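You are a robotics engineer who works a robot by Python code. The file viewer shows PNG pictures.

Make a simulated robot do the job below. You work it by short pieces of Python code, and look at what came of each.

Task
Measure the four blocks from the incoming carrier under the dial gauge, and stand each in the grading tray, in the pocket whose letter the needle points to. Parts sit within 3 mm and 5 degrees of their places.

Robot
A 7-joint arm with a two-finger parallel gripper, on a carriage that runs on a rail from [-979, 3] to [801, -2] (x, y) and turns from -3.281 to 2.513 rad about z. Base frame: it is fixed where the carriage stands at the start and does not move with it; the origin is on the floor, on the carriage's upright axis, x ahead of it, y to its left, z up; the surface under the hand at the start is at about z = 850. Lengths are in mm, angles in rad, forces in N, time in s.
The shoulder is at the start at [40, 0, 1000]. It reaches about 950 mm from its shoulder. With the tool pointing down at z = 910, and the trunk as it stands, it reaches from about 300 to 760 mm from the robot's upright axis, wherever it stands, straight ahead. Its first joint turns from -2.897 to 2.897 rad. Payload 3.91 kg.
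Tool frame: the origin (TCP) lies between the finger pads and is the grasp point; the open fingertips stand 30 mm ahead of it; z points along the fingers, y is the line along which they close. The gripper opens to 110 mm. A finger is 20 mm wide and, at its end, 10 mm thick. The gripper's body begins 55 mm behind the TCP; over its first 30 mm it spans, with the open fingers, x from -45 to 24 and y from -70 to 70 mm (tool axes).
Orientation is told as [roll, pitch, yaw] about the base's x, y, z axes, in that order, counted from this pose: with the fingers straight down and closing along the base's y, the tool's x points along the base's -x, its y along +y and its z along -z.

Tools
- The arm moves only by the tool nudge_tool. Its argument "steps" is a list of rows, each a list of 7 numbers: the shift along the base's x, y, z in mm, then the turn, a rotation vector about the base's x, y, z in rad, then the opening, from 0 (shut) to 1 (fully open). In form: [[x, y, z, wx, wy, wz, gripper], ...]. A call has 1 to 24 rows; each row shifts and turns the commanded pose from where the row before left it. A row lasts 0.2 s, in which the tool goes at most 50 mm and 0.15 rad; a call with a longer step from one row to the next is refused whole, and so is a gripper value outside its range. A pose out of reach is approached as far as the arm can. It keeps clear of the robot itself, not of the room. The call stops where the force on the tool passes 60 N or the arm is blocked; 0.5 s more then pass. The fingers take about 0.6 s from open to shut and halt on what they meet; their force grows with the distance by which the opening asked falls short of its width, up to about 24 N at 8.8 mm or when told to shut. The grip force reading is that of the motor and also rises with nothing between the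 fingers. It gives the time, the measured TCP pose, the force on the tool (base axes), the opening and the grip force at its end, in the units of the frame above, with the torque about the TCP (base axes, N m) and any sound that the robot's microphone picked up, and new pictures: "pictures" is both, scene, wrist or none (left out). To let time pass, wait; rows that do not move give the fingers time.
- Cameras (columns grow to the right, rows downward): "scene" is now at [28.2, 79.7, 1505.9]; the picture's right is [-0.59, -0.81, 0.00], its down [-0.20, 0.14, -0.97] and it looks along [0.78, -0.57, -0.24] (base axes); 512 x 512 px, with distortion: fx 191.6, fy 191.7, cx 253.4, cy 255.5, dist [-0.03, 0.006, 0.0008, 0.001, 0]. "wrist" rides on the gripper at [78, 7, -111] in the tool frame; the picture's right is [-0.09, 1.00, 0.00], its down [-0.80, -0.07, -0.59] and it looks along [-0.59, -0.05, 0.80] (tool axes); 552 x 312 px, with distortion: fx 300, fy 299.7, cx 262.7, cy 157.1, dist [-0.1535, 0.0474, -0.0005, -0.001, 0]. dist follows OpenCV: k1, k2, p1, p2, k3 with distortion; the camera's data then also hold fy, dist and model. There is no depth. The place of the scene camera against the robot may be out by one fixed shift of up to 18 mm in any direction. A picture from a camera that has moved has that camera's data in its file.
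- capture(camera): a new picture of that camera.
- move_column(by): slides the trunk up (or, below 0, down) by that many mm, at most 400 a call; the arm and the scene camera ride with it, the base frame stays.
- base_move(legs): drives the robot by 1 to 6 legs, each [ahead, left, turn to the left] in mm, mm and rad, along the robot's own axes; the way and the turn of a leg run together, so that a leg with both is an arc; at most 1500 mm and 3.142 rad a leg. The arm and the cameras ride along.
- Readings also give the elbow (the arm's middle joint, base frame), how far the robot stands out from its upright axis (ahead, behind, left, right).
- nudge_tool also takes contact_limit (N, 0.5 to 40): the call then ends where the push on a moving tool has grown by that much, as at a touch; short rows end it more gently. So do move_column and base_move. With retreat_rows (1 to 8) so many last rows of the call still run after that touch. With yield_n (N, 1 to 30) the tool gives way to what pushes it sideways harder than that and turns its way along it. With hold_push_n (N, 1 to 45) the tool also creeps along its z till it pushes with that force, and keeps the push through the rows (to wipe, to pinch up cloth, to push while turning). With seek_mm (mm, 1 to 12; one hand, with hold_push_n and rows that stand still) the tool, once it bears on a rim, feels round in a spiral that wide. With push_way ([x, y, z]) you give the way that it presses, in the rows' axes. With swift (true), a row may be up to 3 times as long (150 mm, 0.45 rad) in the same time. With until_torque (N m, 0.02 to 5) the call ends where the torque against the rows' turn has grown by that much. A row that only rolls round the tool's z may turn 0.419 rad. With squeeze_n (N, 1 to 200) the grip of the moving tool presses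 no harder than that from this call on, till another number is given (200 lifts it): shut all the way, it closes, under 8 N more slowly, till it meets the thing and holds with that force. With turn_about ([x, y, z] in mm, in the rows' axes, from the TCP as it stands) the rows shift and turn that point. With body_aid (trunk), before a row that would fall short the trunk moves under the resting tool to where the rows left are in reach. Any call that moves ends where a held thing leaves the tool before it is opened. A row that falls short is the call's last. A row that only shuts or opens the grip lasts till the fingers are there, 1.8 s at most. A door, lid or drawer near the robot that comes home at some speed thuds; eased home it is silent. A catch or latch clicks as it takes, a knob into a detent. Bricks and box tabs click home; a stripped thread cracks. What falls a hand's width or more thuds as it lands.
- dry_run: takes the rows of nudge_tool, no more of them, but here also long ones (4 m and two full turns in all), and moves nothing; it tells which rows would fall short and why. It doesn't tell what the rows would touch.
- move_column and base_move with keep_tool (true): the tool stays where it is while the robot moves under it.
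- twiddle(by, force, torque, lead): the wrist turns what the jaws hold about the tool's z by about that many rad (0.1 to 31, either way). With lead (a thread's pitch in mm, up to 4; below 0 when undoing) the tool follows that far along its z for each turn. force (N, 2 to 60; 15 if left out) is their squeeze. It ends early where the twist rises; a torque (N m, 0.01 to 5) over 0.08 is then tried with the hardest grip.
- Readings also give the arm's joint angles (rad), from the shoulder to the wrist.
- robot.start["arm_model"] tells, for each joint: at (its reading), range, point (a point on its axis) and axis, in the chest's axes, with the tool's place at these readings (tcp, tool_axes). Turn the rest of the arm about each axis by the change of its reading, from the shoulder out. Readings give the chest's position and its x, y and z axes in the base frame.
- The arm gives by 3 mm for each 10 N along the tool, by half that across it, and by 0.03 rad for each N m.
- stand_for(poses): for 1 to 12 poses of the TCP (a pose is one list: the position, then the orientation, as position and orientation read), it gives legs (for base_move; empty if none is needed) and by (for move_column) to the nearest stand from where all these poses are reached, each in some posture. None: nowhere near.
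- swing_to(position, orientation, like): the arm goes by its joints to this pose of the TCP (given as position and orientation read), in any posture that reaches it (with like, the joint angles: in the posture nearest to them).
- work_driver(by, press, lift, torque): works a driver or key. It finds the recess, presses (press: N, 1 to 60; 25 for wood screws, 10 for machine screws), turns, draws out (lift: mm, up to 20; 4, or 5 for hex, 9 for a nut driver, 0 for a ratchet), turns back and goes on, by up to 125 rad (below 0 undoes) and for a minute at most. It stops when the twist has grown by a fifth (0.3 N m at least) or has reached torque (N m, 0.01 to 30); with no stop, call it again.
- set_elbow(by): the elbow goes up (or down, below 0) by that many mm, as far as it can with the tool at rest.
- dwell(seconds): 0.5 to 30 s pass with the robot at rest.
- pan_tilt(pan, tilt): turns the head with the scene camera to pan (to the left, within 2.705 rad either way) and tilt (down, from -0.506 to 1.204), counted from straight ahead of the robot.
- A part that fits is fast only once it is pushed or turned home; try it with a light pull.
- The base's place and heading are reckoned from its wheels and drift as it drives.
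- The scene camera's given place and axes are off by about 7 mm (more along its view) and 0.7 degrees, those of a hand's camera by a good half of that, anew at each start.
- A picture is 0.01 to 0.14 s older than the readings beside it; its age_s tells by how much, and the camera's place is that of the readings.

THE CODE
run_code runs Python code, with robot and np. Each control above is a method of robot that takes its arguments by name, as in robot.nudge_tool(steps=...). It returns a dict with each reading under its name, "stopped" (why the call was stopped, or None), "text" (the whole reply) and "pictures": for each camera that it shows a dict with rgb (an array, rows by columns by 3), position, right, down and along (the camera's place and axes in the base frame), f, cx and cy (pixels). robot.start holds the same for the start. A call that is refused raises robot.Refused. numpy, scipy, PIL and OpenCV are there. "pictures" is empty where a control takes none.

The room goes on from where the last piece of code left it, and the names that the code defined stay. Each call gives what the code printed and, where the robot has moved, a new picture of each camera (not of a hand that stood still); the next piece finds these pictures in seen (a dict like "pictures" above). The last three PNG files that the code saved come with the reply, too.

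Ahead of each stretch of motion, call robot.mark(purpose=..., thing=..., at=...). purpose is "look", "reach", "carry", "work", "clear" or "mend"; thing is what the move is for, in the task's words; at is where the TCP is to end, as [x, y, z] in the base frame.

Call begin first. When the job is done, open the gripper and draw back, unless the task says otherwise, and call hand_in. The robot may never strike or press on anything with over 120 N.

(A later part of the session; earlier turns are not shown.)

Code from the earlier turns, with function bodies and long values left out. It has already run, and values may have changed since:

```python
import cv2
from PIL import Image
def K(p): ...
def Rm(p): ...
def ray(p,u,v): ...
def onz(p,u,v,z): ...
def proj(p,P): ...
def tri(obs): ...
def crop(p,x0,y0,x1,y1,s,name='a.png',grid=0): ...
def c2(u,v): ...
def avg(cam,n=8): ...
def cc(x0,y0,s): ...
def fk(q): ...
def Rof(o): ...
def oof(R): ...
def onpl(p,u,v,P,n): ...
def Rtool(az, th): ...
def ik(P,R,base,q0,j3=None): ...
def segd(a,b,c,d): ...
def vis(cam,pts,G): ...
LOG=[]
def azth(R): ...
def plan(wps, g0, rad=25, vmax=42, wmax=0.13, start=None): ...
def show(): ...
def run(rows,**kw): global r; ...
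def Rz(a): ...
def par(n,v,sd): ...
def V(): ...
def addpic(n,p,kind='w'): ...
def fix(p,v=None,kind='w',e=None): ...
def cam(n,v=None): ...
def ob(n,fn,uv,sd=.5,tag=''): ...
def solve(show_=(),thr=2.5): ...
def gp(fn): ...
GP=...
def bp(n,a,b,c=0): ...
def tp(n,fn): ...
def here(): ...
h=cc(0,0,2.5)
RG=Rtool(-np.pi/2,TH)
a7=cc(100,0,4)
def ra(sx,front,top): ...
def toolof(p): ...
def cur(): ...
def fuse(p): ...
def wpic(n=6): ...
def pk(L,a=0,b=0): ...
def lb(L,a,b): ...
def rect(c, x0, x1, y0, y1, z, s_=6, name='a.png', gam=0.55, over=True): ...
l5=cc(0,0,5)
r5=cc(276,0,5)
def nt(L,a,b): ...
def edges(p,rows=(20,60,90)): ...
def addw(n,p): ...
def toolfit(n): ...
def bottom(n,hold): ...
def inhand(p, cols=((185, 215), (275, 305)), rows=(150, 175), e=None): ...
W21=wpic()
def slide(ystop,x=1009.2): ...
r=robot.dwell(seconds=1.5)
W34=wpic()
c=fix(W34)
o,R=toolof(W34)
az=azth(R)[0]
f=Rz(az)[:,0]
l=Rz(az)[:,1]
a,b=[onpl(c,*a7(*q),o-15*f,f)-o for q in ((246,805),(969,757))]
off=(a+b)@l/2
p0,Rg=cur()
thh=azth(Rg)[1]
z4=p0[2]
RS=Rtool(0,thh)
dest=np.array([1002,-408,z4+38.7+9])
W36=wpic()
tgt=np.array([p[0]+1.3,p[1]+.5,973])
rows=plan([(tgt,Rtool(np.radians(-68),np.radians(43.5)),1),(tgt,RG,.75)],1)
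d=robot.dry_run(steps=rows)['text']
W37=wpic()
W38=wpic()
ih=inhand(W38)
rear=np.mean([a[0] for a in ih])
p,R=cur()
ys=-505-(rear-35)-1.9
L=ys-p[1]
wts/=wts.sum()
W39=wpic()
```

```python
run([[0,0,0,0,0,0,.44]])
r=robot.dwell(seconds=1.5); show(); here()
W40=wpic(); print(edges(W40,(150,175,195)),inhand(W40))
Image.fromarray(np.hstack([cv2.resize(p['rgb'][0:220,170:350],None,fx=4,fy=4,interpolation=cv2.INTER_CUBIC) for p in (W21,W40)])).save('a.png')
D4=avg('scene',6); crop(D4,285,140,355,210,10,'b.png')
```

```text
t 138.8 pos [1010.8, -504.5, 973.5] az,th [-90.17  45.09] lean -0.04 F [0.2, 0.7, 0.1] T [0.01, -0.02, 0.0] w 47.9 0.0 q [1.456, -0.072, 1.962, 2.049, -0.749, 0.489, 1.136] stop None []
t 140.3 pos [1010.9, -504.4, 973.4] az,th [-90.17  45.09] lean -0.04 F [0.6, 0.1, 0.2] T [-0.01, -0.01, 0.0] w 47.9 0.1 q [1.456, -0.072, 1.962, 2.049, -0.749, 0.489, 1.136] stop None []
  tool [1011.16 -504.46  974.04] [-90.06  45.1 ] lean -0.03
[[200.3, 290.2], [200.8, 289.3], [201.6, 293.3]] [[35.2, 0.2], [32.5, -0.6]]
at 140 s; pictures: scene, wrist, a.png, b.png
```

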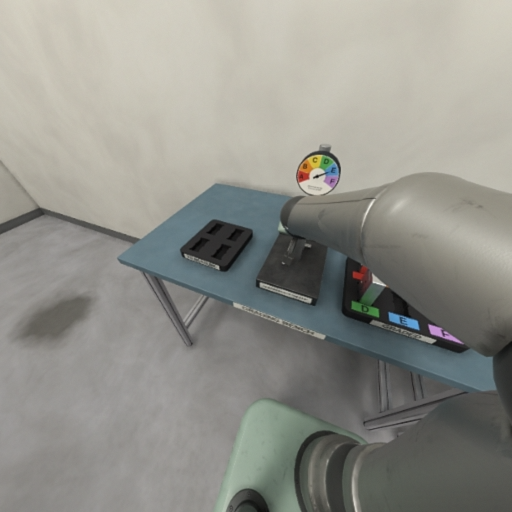

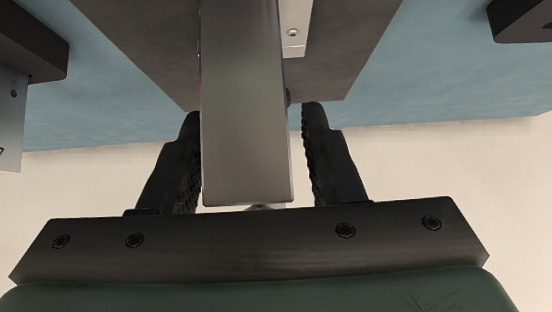

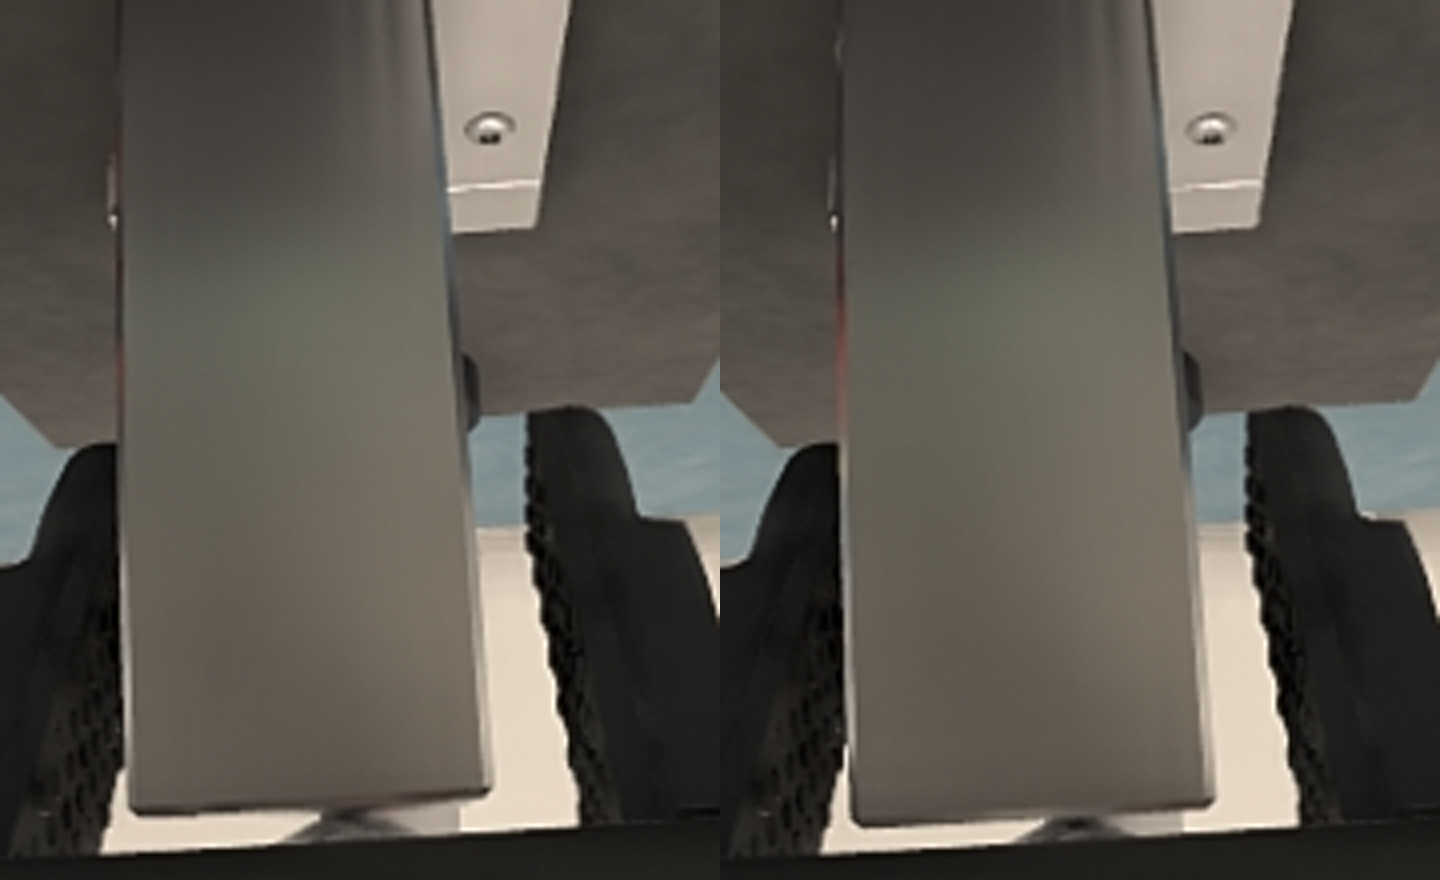

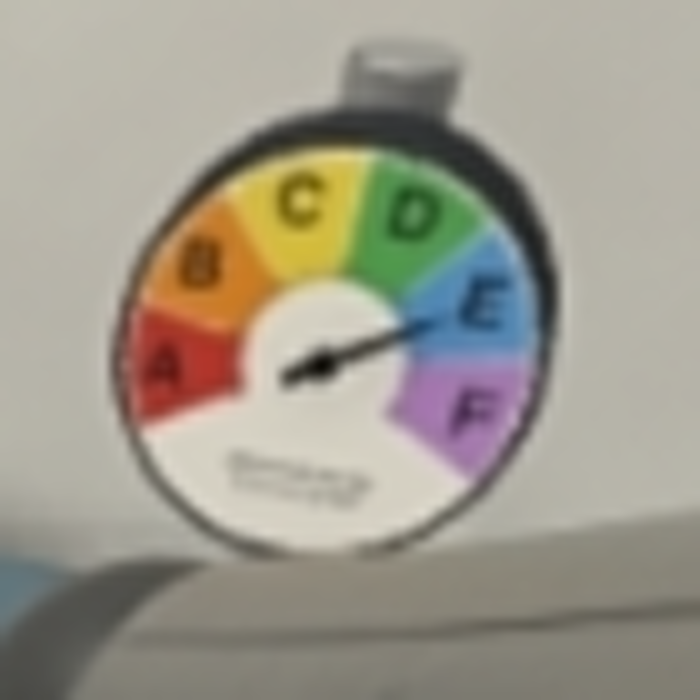

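```python
robot.mark(purpose='reach',thing='fourth block',at=[1010,-505,974])
run([[-.3,0,0,0,0,0,0]]); here(); assert 28<r['gripper_width']<32
W41=wpic(); p0,Rh=cur(); thh=np.radians(44.95); v=V()
RT=Rtool(-np.pi/2+v['t'][3],thh); PE=pk('E')(v); hz=83.6
rows=plan([(p0+[-1.5,52,.6],RT,0),([985,-436,1005],RT,0),([875,PE[1],1068],RT,0),([735,PE[1],1068],RT,0),([PE[0],PE[1],1020],RT,0),(PE+[0,0,hz+6],RT,0)],0,rad=16,vmax=36)
print((p0+np.cumsum(np.array(rows)[:,:3],0)).round(1)); d=robot.dry_run(steps=rows+[[0,0,-27,0,0,0,0]])['text']; print(d); assert d.startswith('every')
robot.mark(purpose='carry',thing='fourth block to pocket E',at=(PE+[0,0,hz-20]).round().tolist())
run(rows); here()
W42=wpic(); crop(W42,0,0,276,140,5,'a.png',10); crop(W42,276,0,552,140,5,'b.png',10)
print(edges(W41,(150,175,195)),edges(W42,(150,175,195)),inhand(W41),inhand(W42))
```

```text
t 141.1 pos [1010.8, -506.9, 974.2] az,th [-90.11  44.98] lean -0.04 F [-2.1, 3.7, 0.6] T [-0.03, -0.05, -0.01] w 30.0 23.4 q [1.464, -0.08, 1.963, 2.046, -0.73, 0.487, 1.122] stop None []
  tool [1010.27 -506.92  973.86] [-90.11  44.97] lean -0.04
[[1009.9 -493.9  974. ]
 [1009.1 -467.9  974.4]
 [ 996.4 -445.1  990.3]
 [ 972.4 -435.2 1012.2]
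 [ 941.8 -433.2 1029.7]
 [ 911.3 -431.2 1047.2]
 [ 880.5 -429.2 1064. ]
 [ 846.3 -428.8 1068. ]
 [ 811.1 -428.8 1068. ]
 [ 775.8 -428.8 1068. ]
 [ 741.5 -428.8 1066.5]
 [ 721.3 -428.8 1041.6]
 [ 710.2 -428.8 1009.1]
 [ 710.  -428.8  983. ]
 [ 710.  -428.8  970. ]]
every row is in reach
t 144.5 pos [709.4, -430.3, 971.1] az,th [-90.07  45.09] lean -0.0 F [-0.2, -0.7, -5.3] T [-0.01, 0.02, -0.02] w 30.0 24.4 q [1.805, 1.072, 2.201, 2.37, -1.396, 1.058, 0.937] stop None []
  tool [ 709.64 -430.03  970.27] [-90.06  45.05] lean 0.02
[[199.5, 290.4], [200.2, 292.3], [200.7, 293.6]] [[199.6, 290.3], [200.2, 292.2], [200.6, 293.5]] [[36.3, 0.2], [36.4, 0.2]] [[36.1, 0.2], [36.3, 0.2]]
at 145 s; pictures: scene, wrist, a.png, b.png
```

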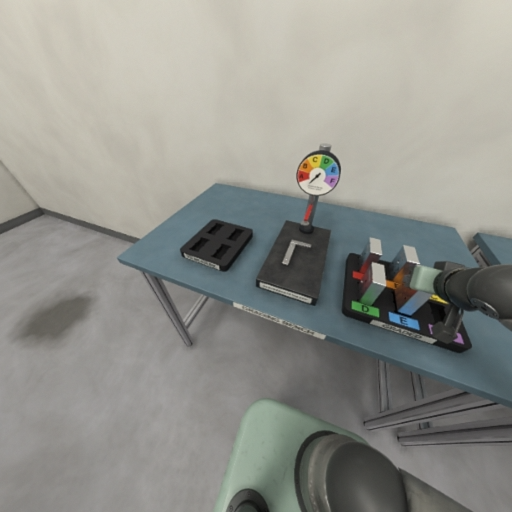

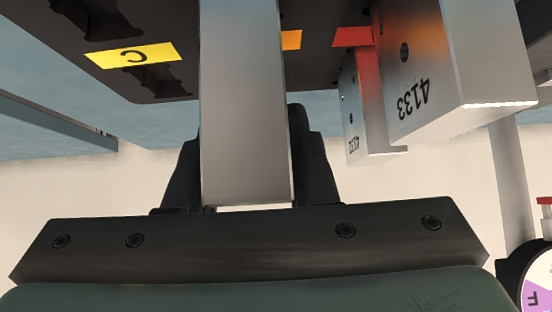

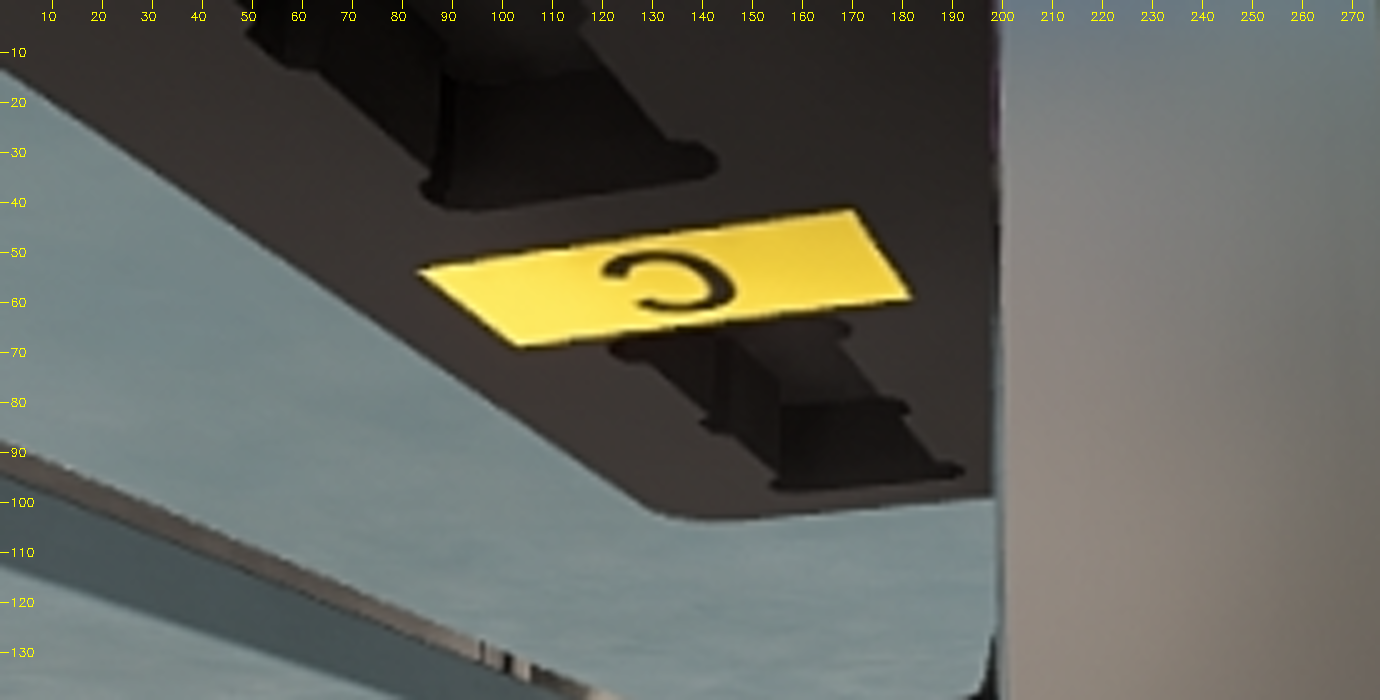

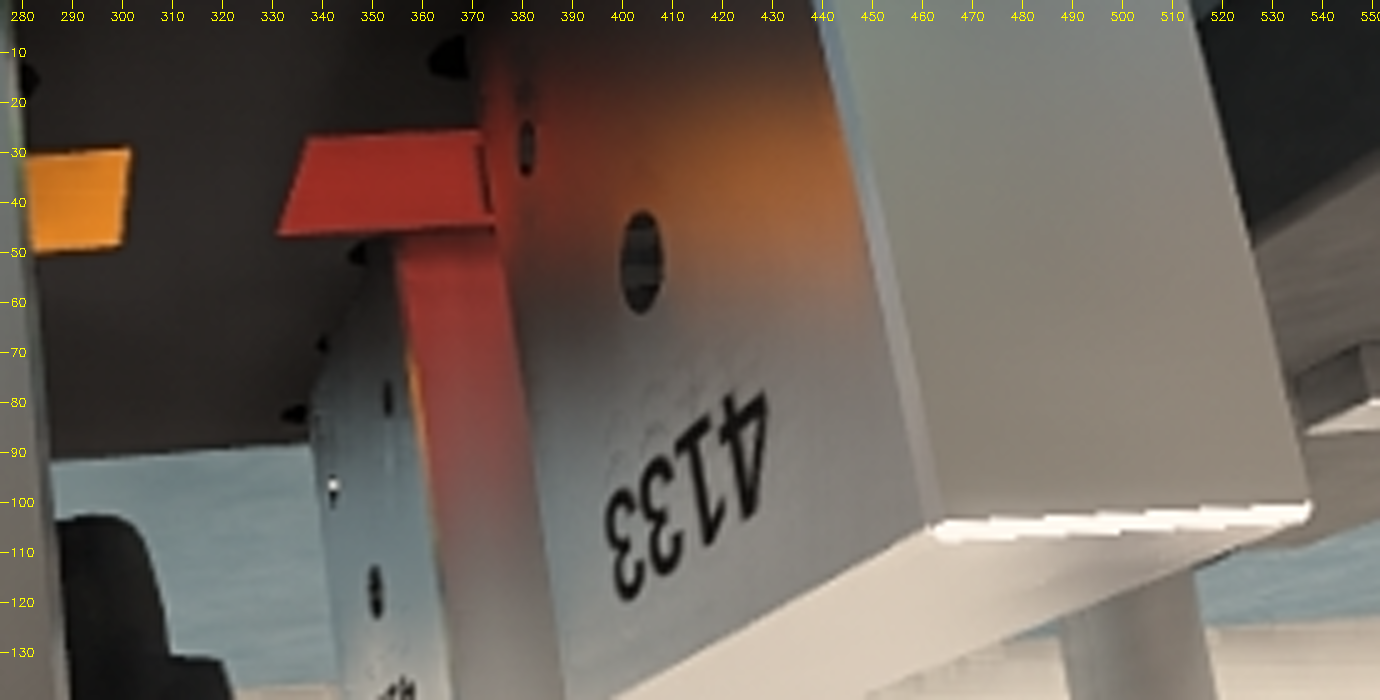

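```python
addw('W42',W42)
for sg,a in {(-1,1):(412,270),(1,1):(853,207),(1,-1):(915,298),(-1,-1):(517,349)}.items(): ob('W42',lb('C',*sg),l5(*a),.4,'lC')
for sg,a in {(1,1):(132,147),(1,-1):(122,245)}.items(): ob('W42',lb('B',*sg),r5(*a),.4,'lB')
for sg,a in {(-1,1):(309,137),(-1,-1):(275,237)}.items(): ob('W42',lb('A',*sg),r5(*a),.4,'lA')
ob('W42',nt('F',1,-1),l5(719,163),.7,'nF'); ob('W42',nt('E',1,-1),r5(40,78),.7,'nE'); ob('W42',nt('D',-1,-1),r5(428,62),.7,'nD'); ob('W42',nt('A',-1,-1),r5(281,415),.7,'nA'); ob('W42',nt('C',1,-1),l5(966,470),.7,'nC')
solve(['t','td','eW42'])
hold=Rtool(-np.pi/2,thh).T@np.array([.1,.4,-hz])
off=bottom('W42',hold)-pk('E')(V())
print(toolfit('W42')[0],np.degrees(azth(toolfit('W42')[1])),'bottom - pocket',off,'(D was)',bottom('W23',hold)-pk('D')(V()))
_=rect(cam('W42'),580,830,-520,-400,V()['t'][2],5,'c.png')
```

```text
t [709.706, -543.352, 880.241, -0.003] +- [0.366, 0.62, 0.54, 0.002]
td [89.862, 114.593, 52.891, 33.342, 13.523, 17.364, 33.419] +- [0.214, 0.394, 0.259, 0.106, 0.098, 0.599, 1.0]
eW42 [0.21, 0.548, 0.362, 0.0, -0.0, 0.0] +- [0.39, 0.366, 0.427, 0.001, 0.001, 0.001]
rms 0.79 [('W2', 'fo', [-1.3, -0.2]), ('W4', 'C', [-2.2, 1.8]), ('W14', 'nC', [0.7, 2.3]), ('W23', 'nE', [1.2, 3.0])]
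[ 709.8  -430.49  970.8 ] [-90.06  45.07] bottom - pocket [-0.1  -1.5   6.96] (D was) [1.29 1.   6.67]
at 145 s; pictures: c.png
```

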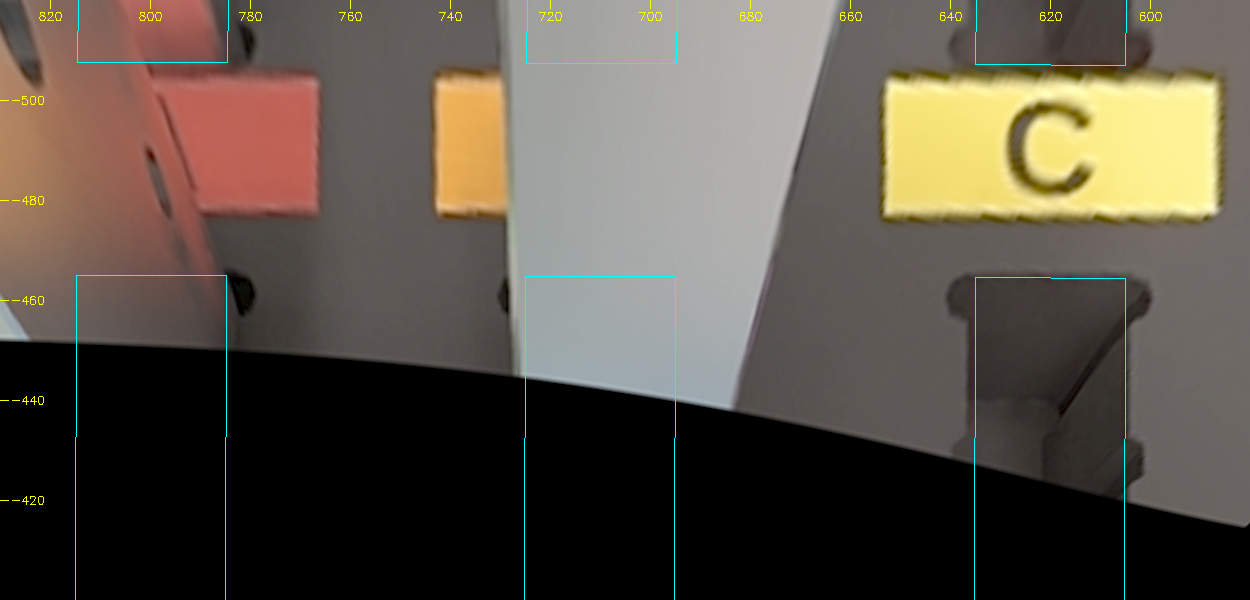

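```python
rows=[[.1,2.1,-2.5,0,0,-.001,0],[0,0,-2,0,0,0,0]]+[[0,0,-1.5,0,0,0,0]]*3+[[0,0,-3.8,0,0,0,0]]*4+[[0,0,-1,0,0,0,0]]*8
run(rows,contact_limit=6); here(); print('expected',860.3+hz)
```

```text
t 146.2 pos [710.3, -426.0, 964.4] az,th [-90.14  44.86] lean 0.04 F [1.6, 0.5, -3.6] T [0.07, -0.03, 0.0] w 30.0 24.1 q [1.805, 1.087, 2.197, 2.395, -1.414, 1.063, 0.956] stop stopped in row 6: the force on the tool changed by as much as was asked; the commanded pose now lies on the row's line, as far along as the tool got []
  tool [ 710.48 -426.12  964.05] [-90.14  44.93] lean -0.0
expected 943.9
at 146 s; pictures: scene, wrist
```

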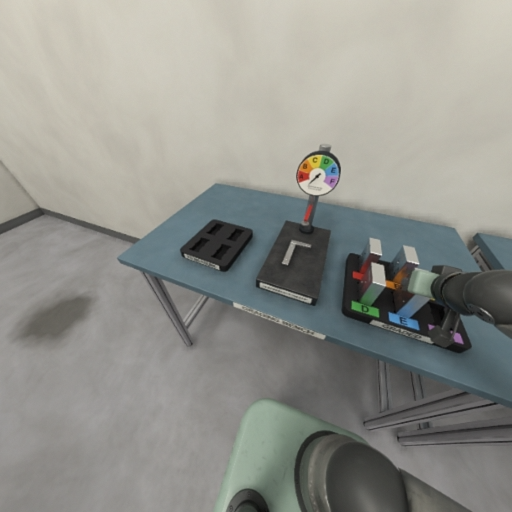

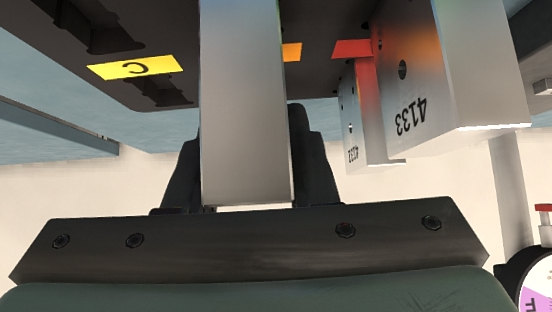

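```python
W43=wpic()
a=rect(fix(W43),580,830,-520,-420,V()['t'][2],5,'c.png'); b=rect(cam('W42'),580,830,-520,-420,V()['t'][2],5,'c.png'); Image.fromarray(np.vstack([a,b])).save('c.png')
crop(W43,0,0,276,140,5,'a.png',10); crop(W43,276,0,552,140,5,'b.png',10)
o,R=toolof(W43); print(o+R@hold-pk('E')(V()))
```

```text
[0.56 3.07 0.21]
at 146 s; pictures: c.png, a.png, b.png
```

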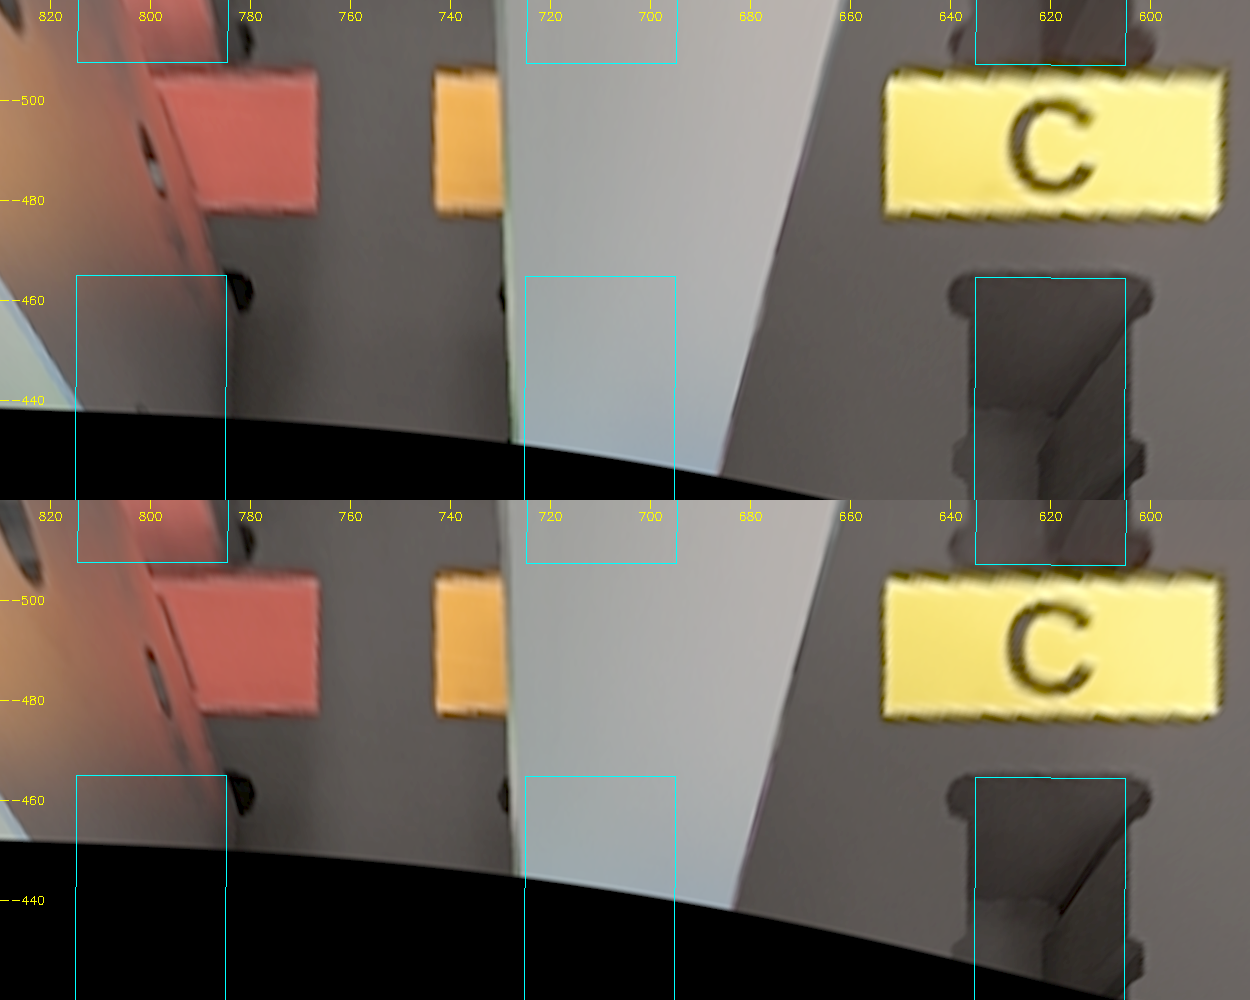

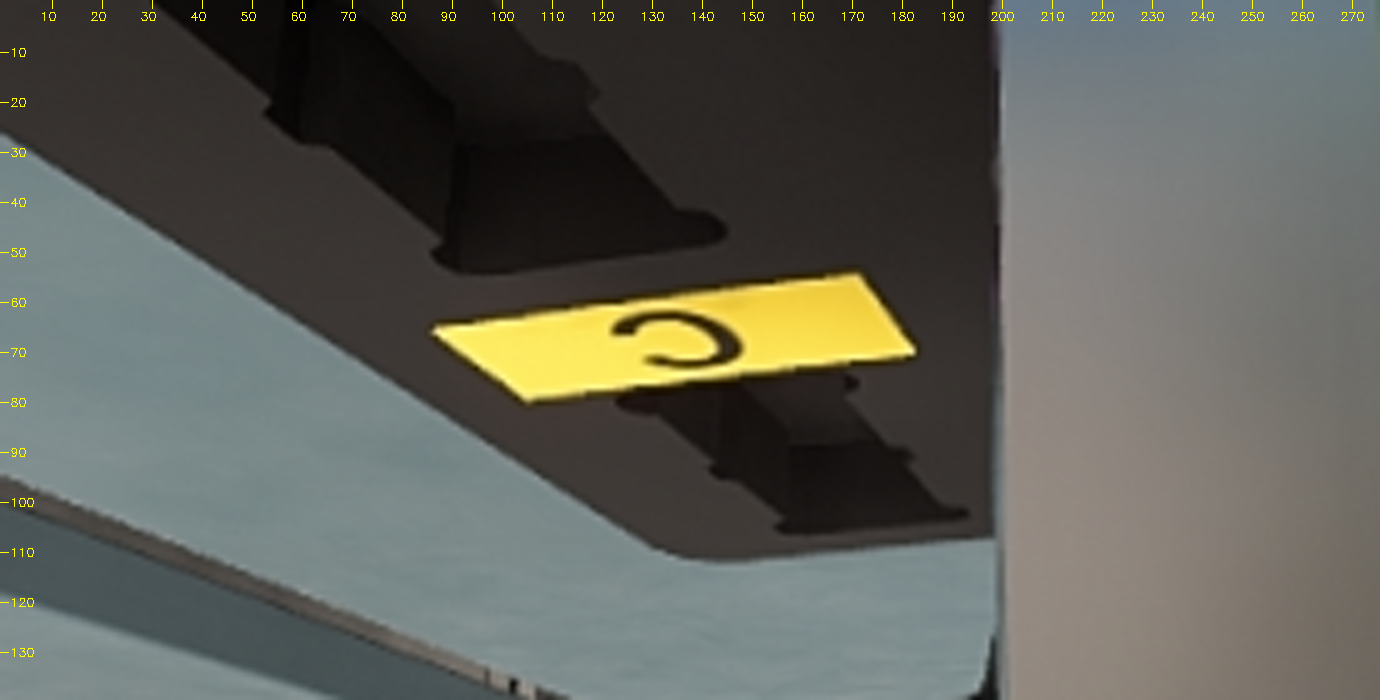

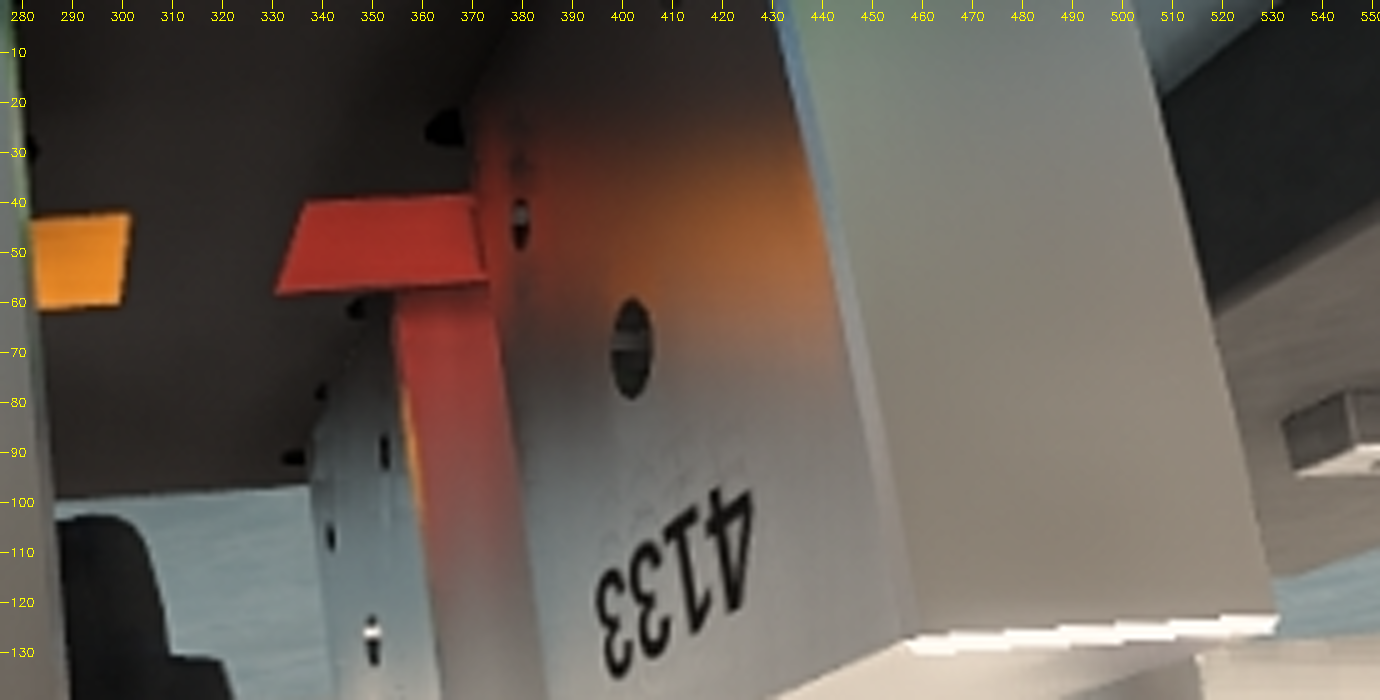

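```python
rows=[[-.1,-1.7,.6,0,0,0,0]]+[[0,0,-1.2,0,0,0,0]]*3+[[0,0,-3.6,0,0,0,0]]*4+[[0,0,-1,0,0,0,0]]*8
run(rows,contact_limit=6); here(); print('expected',860.3+hz)
```

```text
t 147.7 pos [710.7, -429.2, 964.6] az,th [-90.17  44.75] lean -0.04 F [0.5, 0.0, -3.4] T [0.12, 0.01, 0.03] w 30.0 23.9 q [1.799, 1.084, 2.192, 2.388, -1.414, 1.063, 0.953] stop stopped in row 5: the force on the tool changed by as much as was asked; the commanded pose now lies on the row's line, as far along as the tool got []
  tool [ 709.9  -427.74  964.9 ] [-90.16  44.78] lean -0.07
expected 943.9
at 148 s; pictures: scene, wrist
```

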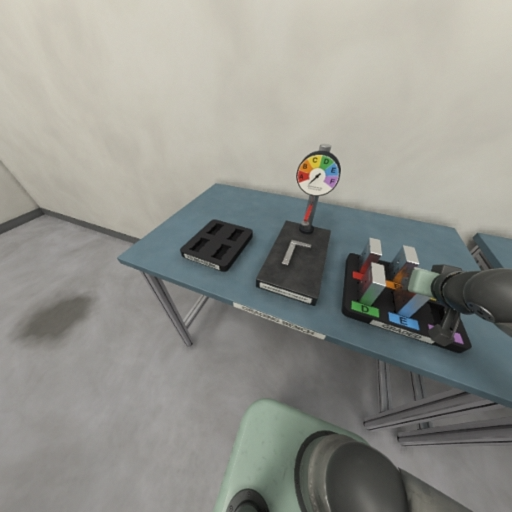

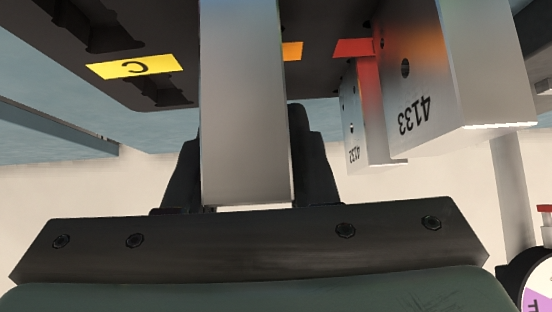

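```python
W44=wpic(); o,R=toolof(W44); print(o+R@hold-pk('E')(V()),inhand(W44))
rows=[[0,-1.2,.6,0,0,0,0]]+[[0,0,-1.2,0,0,0,0]]*3+[[0,0,-3.6,0,0,0,0]]*4+[[0,0,-1,0,0,0,0]]*8
run(rows,contact_limit=6); here(); print('expected',860.3+hz)
```

```text
[-0.11  1.67  1.06] [[36.1, 0.2], [36.2, 0.2]]
t 151.1 pos [709.9, -430.1, 943.3] az,th [-90.09  45.09] lean 0.04 F [0.6, 0.4, -4.3] T [-0.01, -0.01, -0.01] w 30.0 24.1 q [1.798, 1.089, 2.143, 2.426, -1.477, 1.026, 0.993] stop stopped in row 14: the force on the tool changed by as much as was asked; the commanded pose now lies on the row's line, as far along as the tool got []
  tool [ 709.69 -430.03  943.61] [-90.08  45.05] lean -0.01
expected 943.9
at 151 s; pictures: scene, wrist
```

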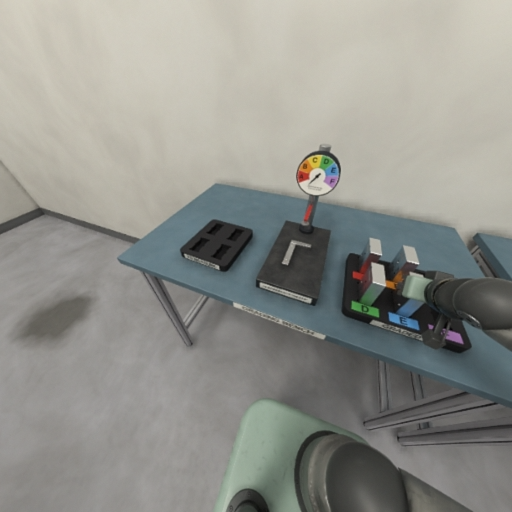

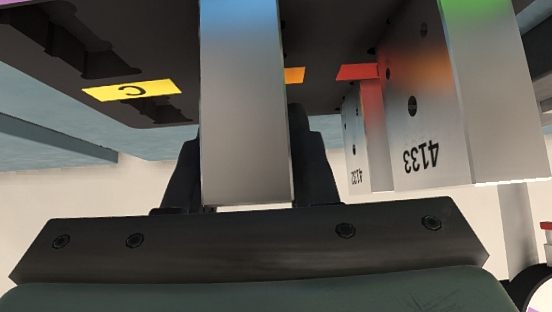

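```python
p0,R=cur(); end=p0+[0,30,160]
rows=plan([(p0+[0,16,75],R,.5),(end,Rtool(-np.pi/2,np.radians(20)),1)],.46,rad=20,vmax=36)
d=robot.dry_run(steps=rows)['text']; print(d); assert d.startswith('every')
robot.mark(purpose='clear',thing='fourth block',at=end.round().tolist())
run([[0,0,0,0,0,0,.46]]+rows); here()
W45=wpic(); crop(W45,0,0,552,230,2.5,'a.png',20)
S9=avg('scene',8); crop(S9,330,215,480,360,7,'b.png',10)
print([x['text'] for x in LOG if any(k in x['text'].lower() for k in ('thud','click','sound','crack','hear'))])
```

```text
every row is in reach
t 154.3 pos [709.5, -398.9, 1103.2] az,th [-89.82  20.28] lean 0.05 F [-0.3, 0.4, -0.8] T [0.04, 0.04, 0.01] w 110.3 0.0 q [1.676, 0.864, 2.314, 1.836, -0.845, 1.616, 0.611] stop None []
  tool [ 708.76 -398.46 1102.74] [-89.8   20.21] lean 0.03
[]
at 154 s; pictures: scene, wrist, a.png, b.png
```

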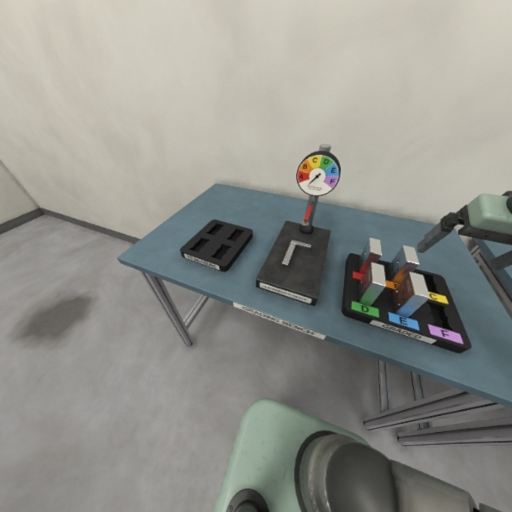

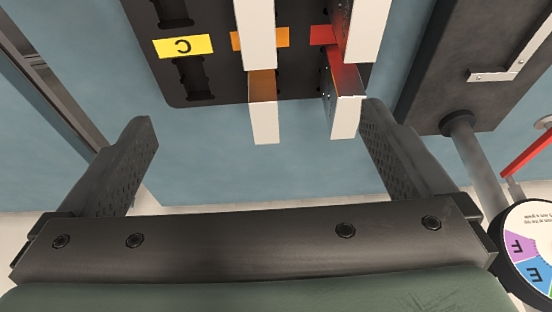

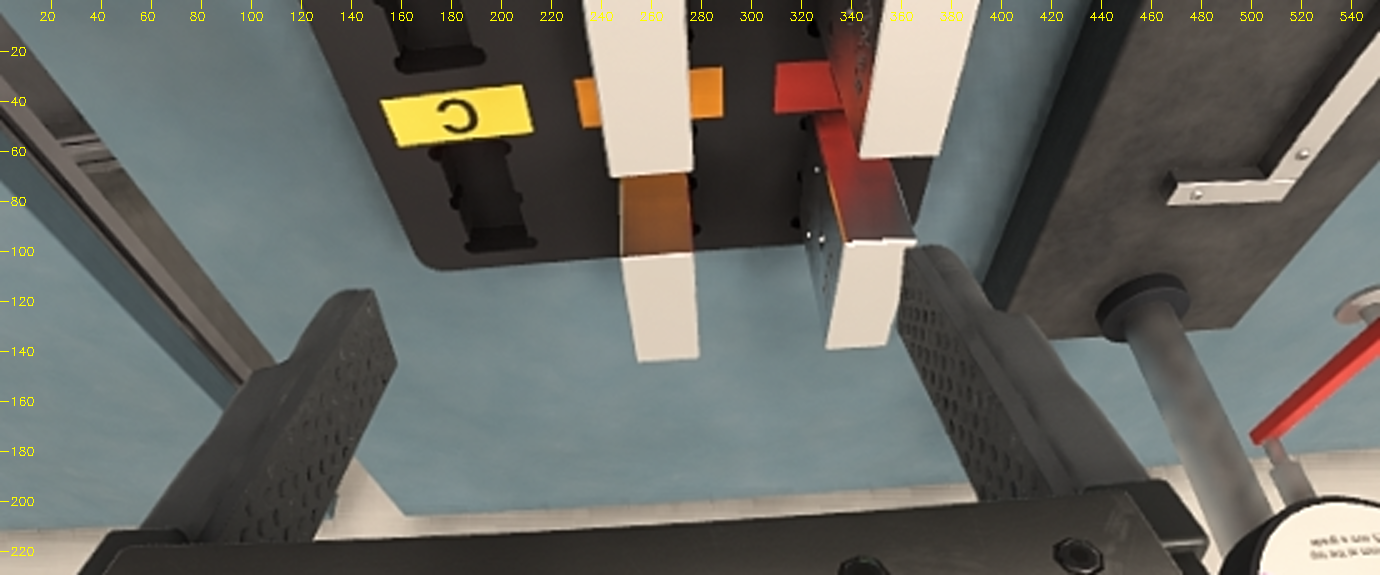

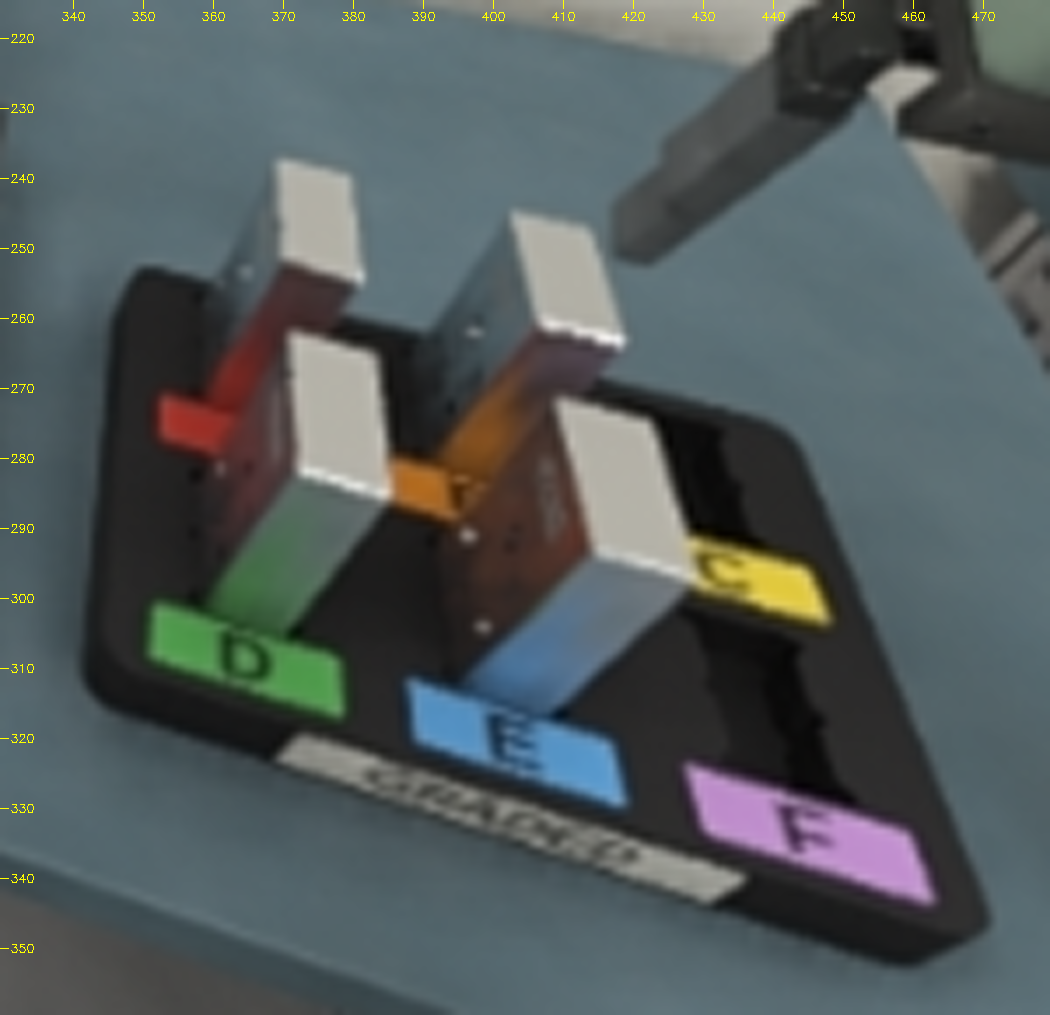

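```python
c=fix(W45); v=V()
for L,z,q in [('A',962.8,[(825,350),(887,345)]),('B',963.3,[(637,362),(699,358)]),('D',964.3,[(859,158),(939,155)]),('E',964.8,[(609,178),(694,171)])]:
    a,b=[onz(c,*h(*x),z) for x in q]; print(L,'offset',((a+b)/2+[0,35.5,0]-pk(L)(v))[:2],'width',round(np.linalg.norm(b-a),1),'yaw',round(np.degrees(np.arctan2(*(b-a)[1::-1])),1))
```

```text
A offset [ 0.71 -3.62] width 30.6 yaw 1.4
B offset [-1.5  -2.97] width 30.3 yaw -0.5
D offset [-0.03 -0.35] width 29.7 yaw -1.0
E offset [-0.15 -1.01] width 30.8 yaw 0.2
at 154 s; pictures: none, as the robot has not moved
```

```python
crop(W45,140,10,400,155,5,'a.png',10)
crop(W45,380,40,552,150,6,'b.png',10)
```

```text
at 154 s; pictures: a.png, b.png
```

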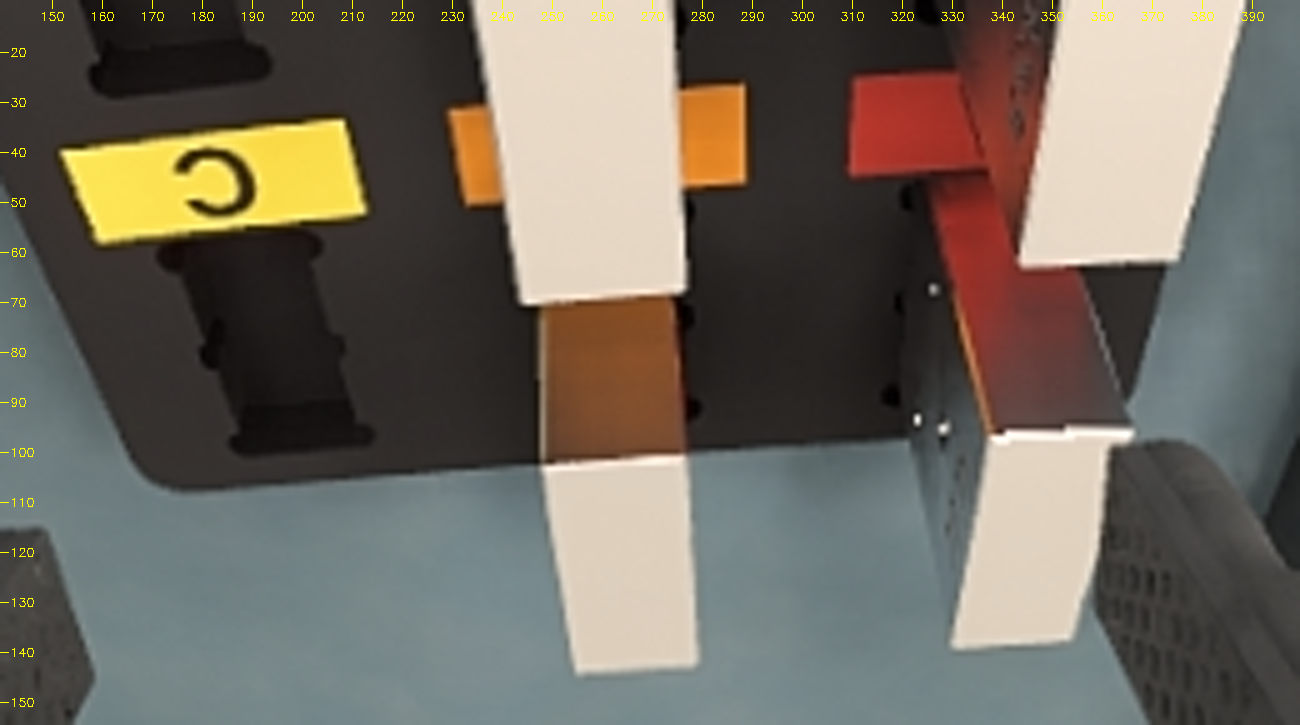

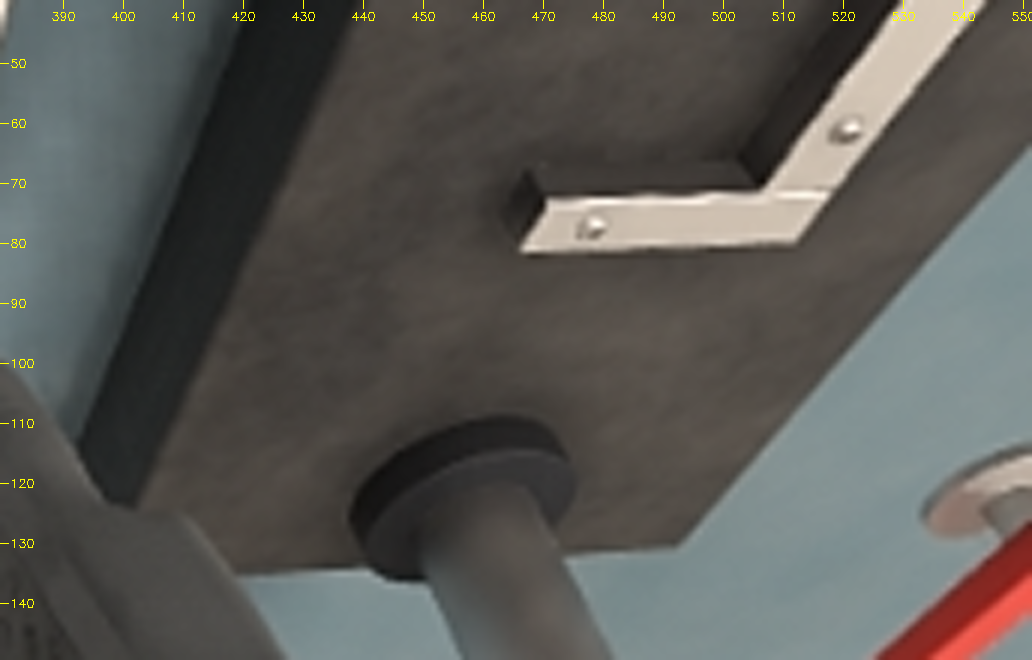

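```python
addw('W45',W45); k5=cc(140,10,5); k6=cc(380,40,6)
for L,d in dict(C={(-1,1):(59,150),(1,1):(345,118),(1,-1):(369,214),(-1,-1):(97,245)},B={(-1,1):(447,109),(-1,-1):(466,208),(1,1):(745,84),(1,-1):(747,184)},A={(-1,1):(853,76),(-1,-1):(848,177)}).items():
    for sg,a in d.items(): ob('W45',lb(L,*sg),k5(*a),.4,'l'+L)
for n,a in dict(fs_in=(547,198),fs_out=(518,254),corner=(762,190),fo=(797,243),pBR=(679,546)).items(): ob('W45',GP[n],k6(*a),.6,n)
for L in 'ADE': par('t'+L,[*pk(L)(V())[:2],964,np.pi/2],[10,10,10 if L!='E' else 1,.1])
for n,d in {'P2':{(1,1):(540,462),(1,-1):(689,453),(-1,-1):(699,666),(-1,1):(574,675)},'tA':{(1,1):(990,434),(1,-1):(1135,428),(-1,-1):(1074,641),(-1,1):(950,650)},'tD':{(-1,-1):(1179,262),(-1,1):(1018,269)},'tE':{(-1,-1):(687,292),(-1,1):(519,306)}}.items():
    for sg,a in d.items(): ob('W45',bp(n,*sg),k5(*a),.5,n)
ob('W42',bp('tD',1,1),r5(924,527),1,'tD'); ob('W42',bp('tD',1,-1),r5(1314,510),1,'tD')
ob('W42',bp('tA',1,1),(368.5,155),1,'tA'); ob('W42',bp('tA',1,-1),(407.5,152),1,'tA')
solve([]); v=V()
for L,n in dict(A='tA',B='P2',D='tD',E='tE').items(): print(L,v[n][:3]-pk(L)(v),round(np.degrees(v[n][3]-v['t'][3])-90,1))
```

```text
rms 0.77 [('W2', 'fo', [-1.3, -0.1]), ('W4', 'C', [-2.3, 1.8]), ('W14', 'nC', [0.7, 2.3]), ('W23', 'nE', [1.2, 3.0])]
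A [ 0.24 -0.63 83.46] -0.2
B [-0.92 -0.77 82.81] -0.3
D [-0.31  0.27 84.27] 0.4
E [-0.01 -0.22 83.99] 0.3
at 154 s; pictures: none, as the robot has not moved
```

Request:
hand_in()

```text
Handed in.
```

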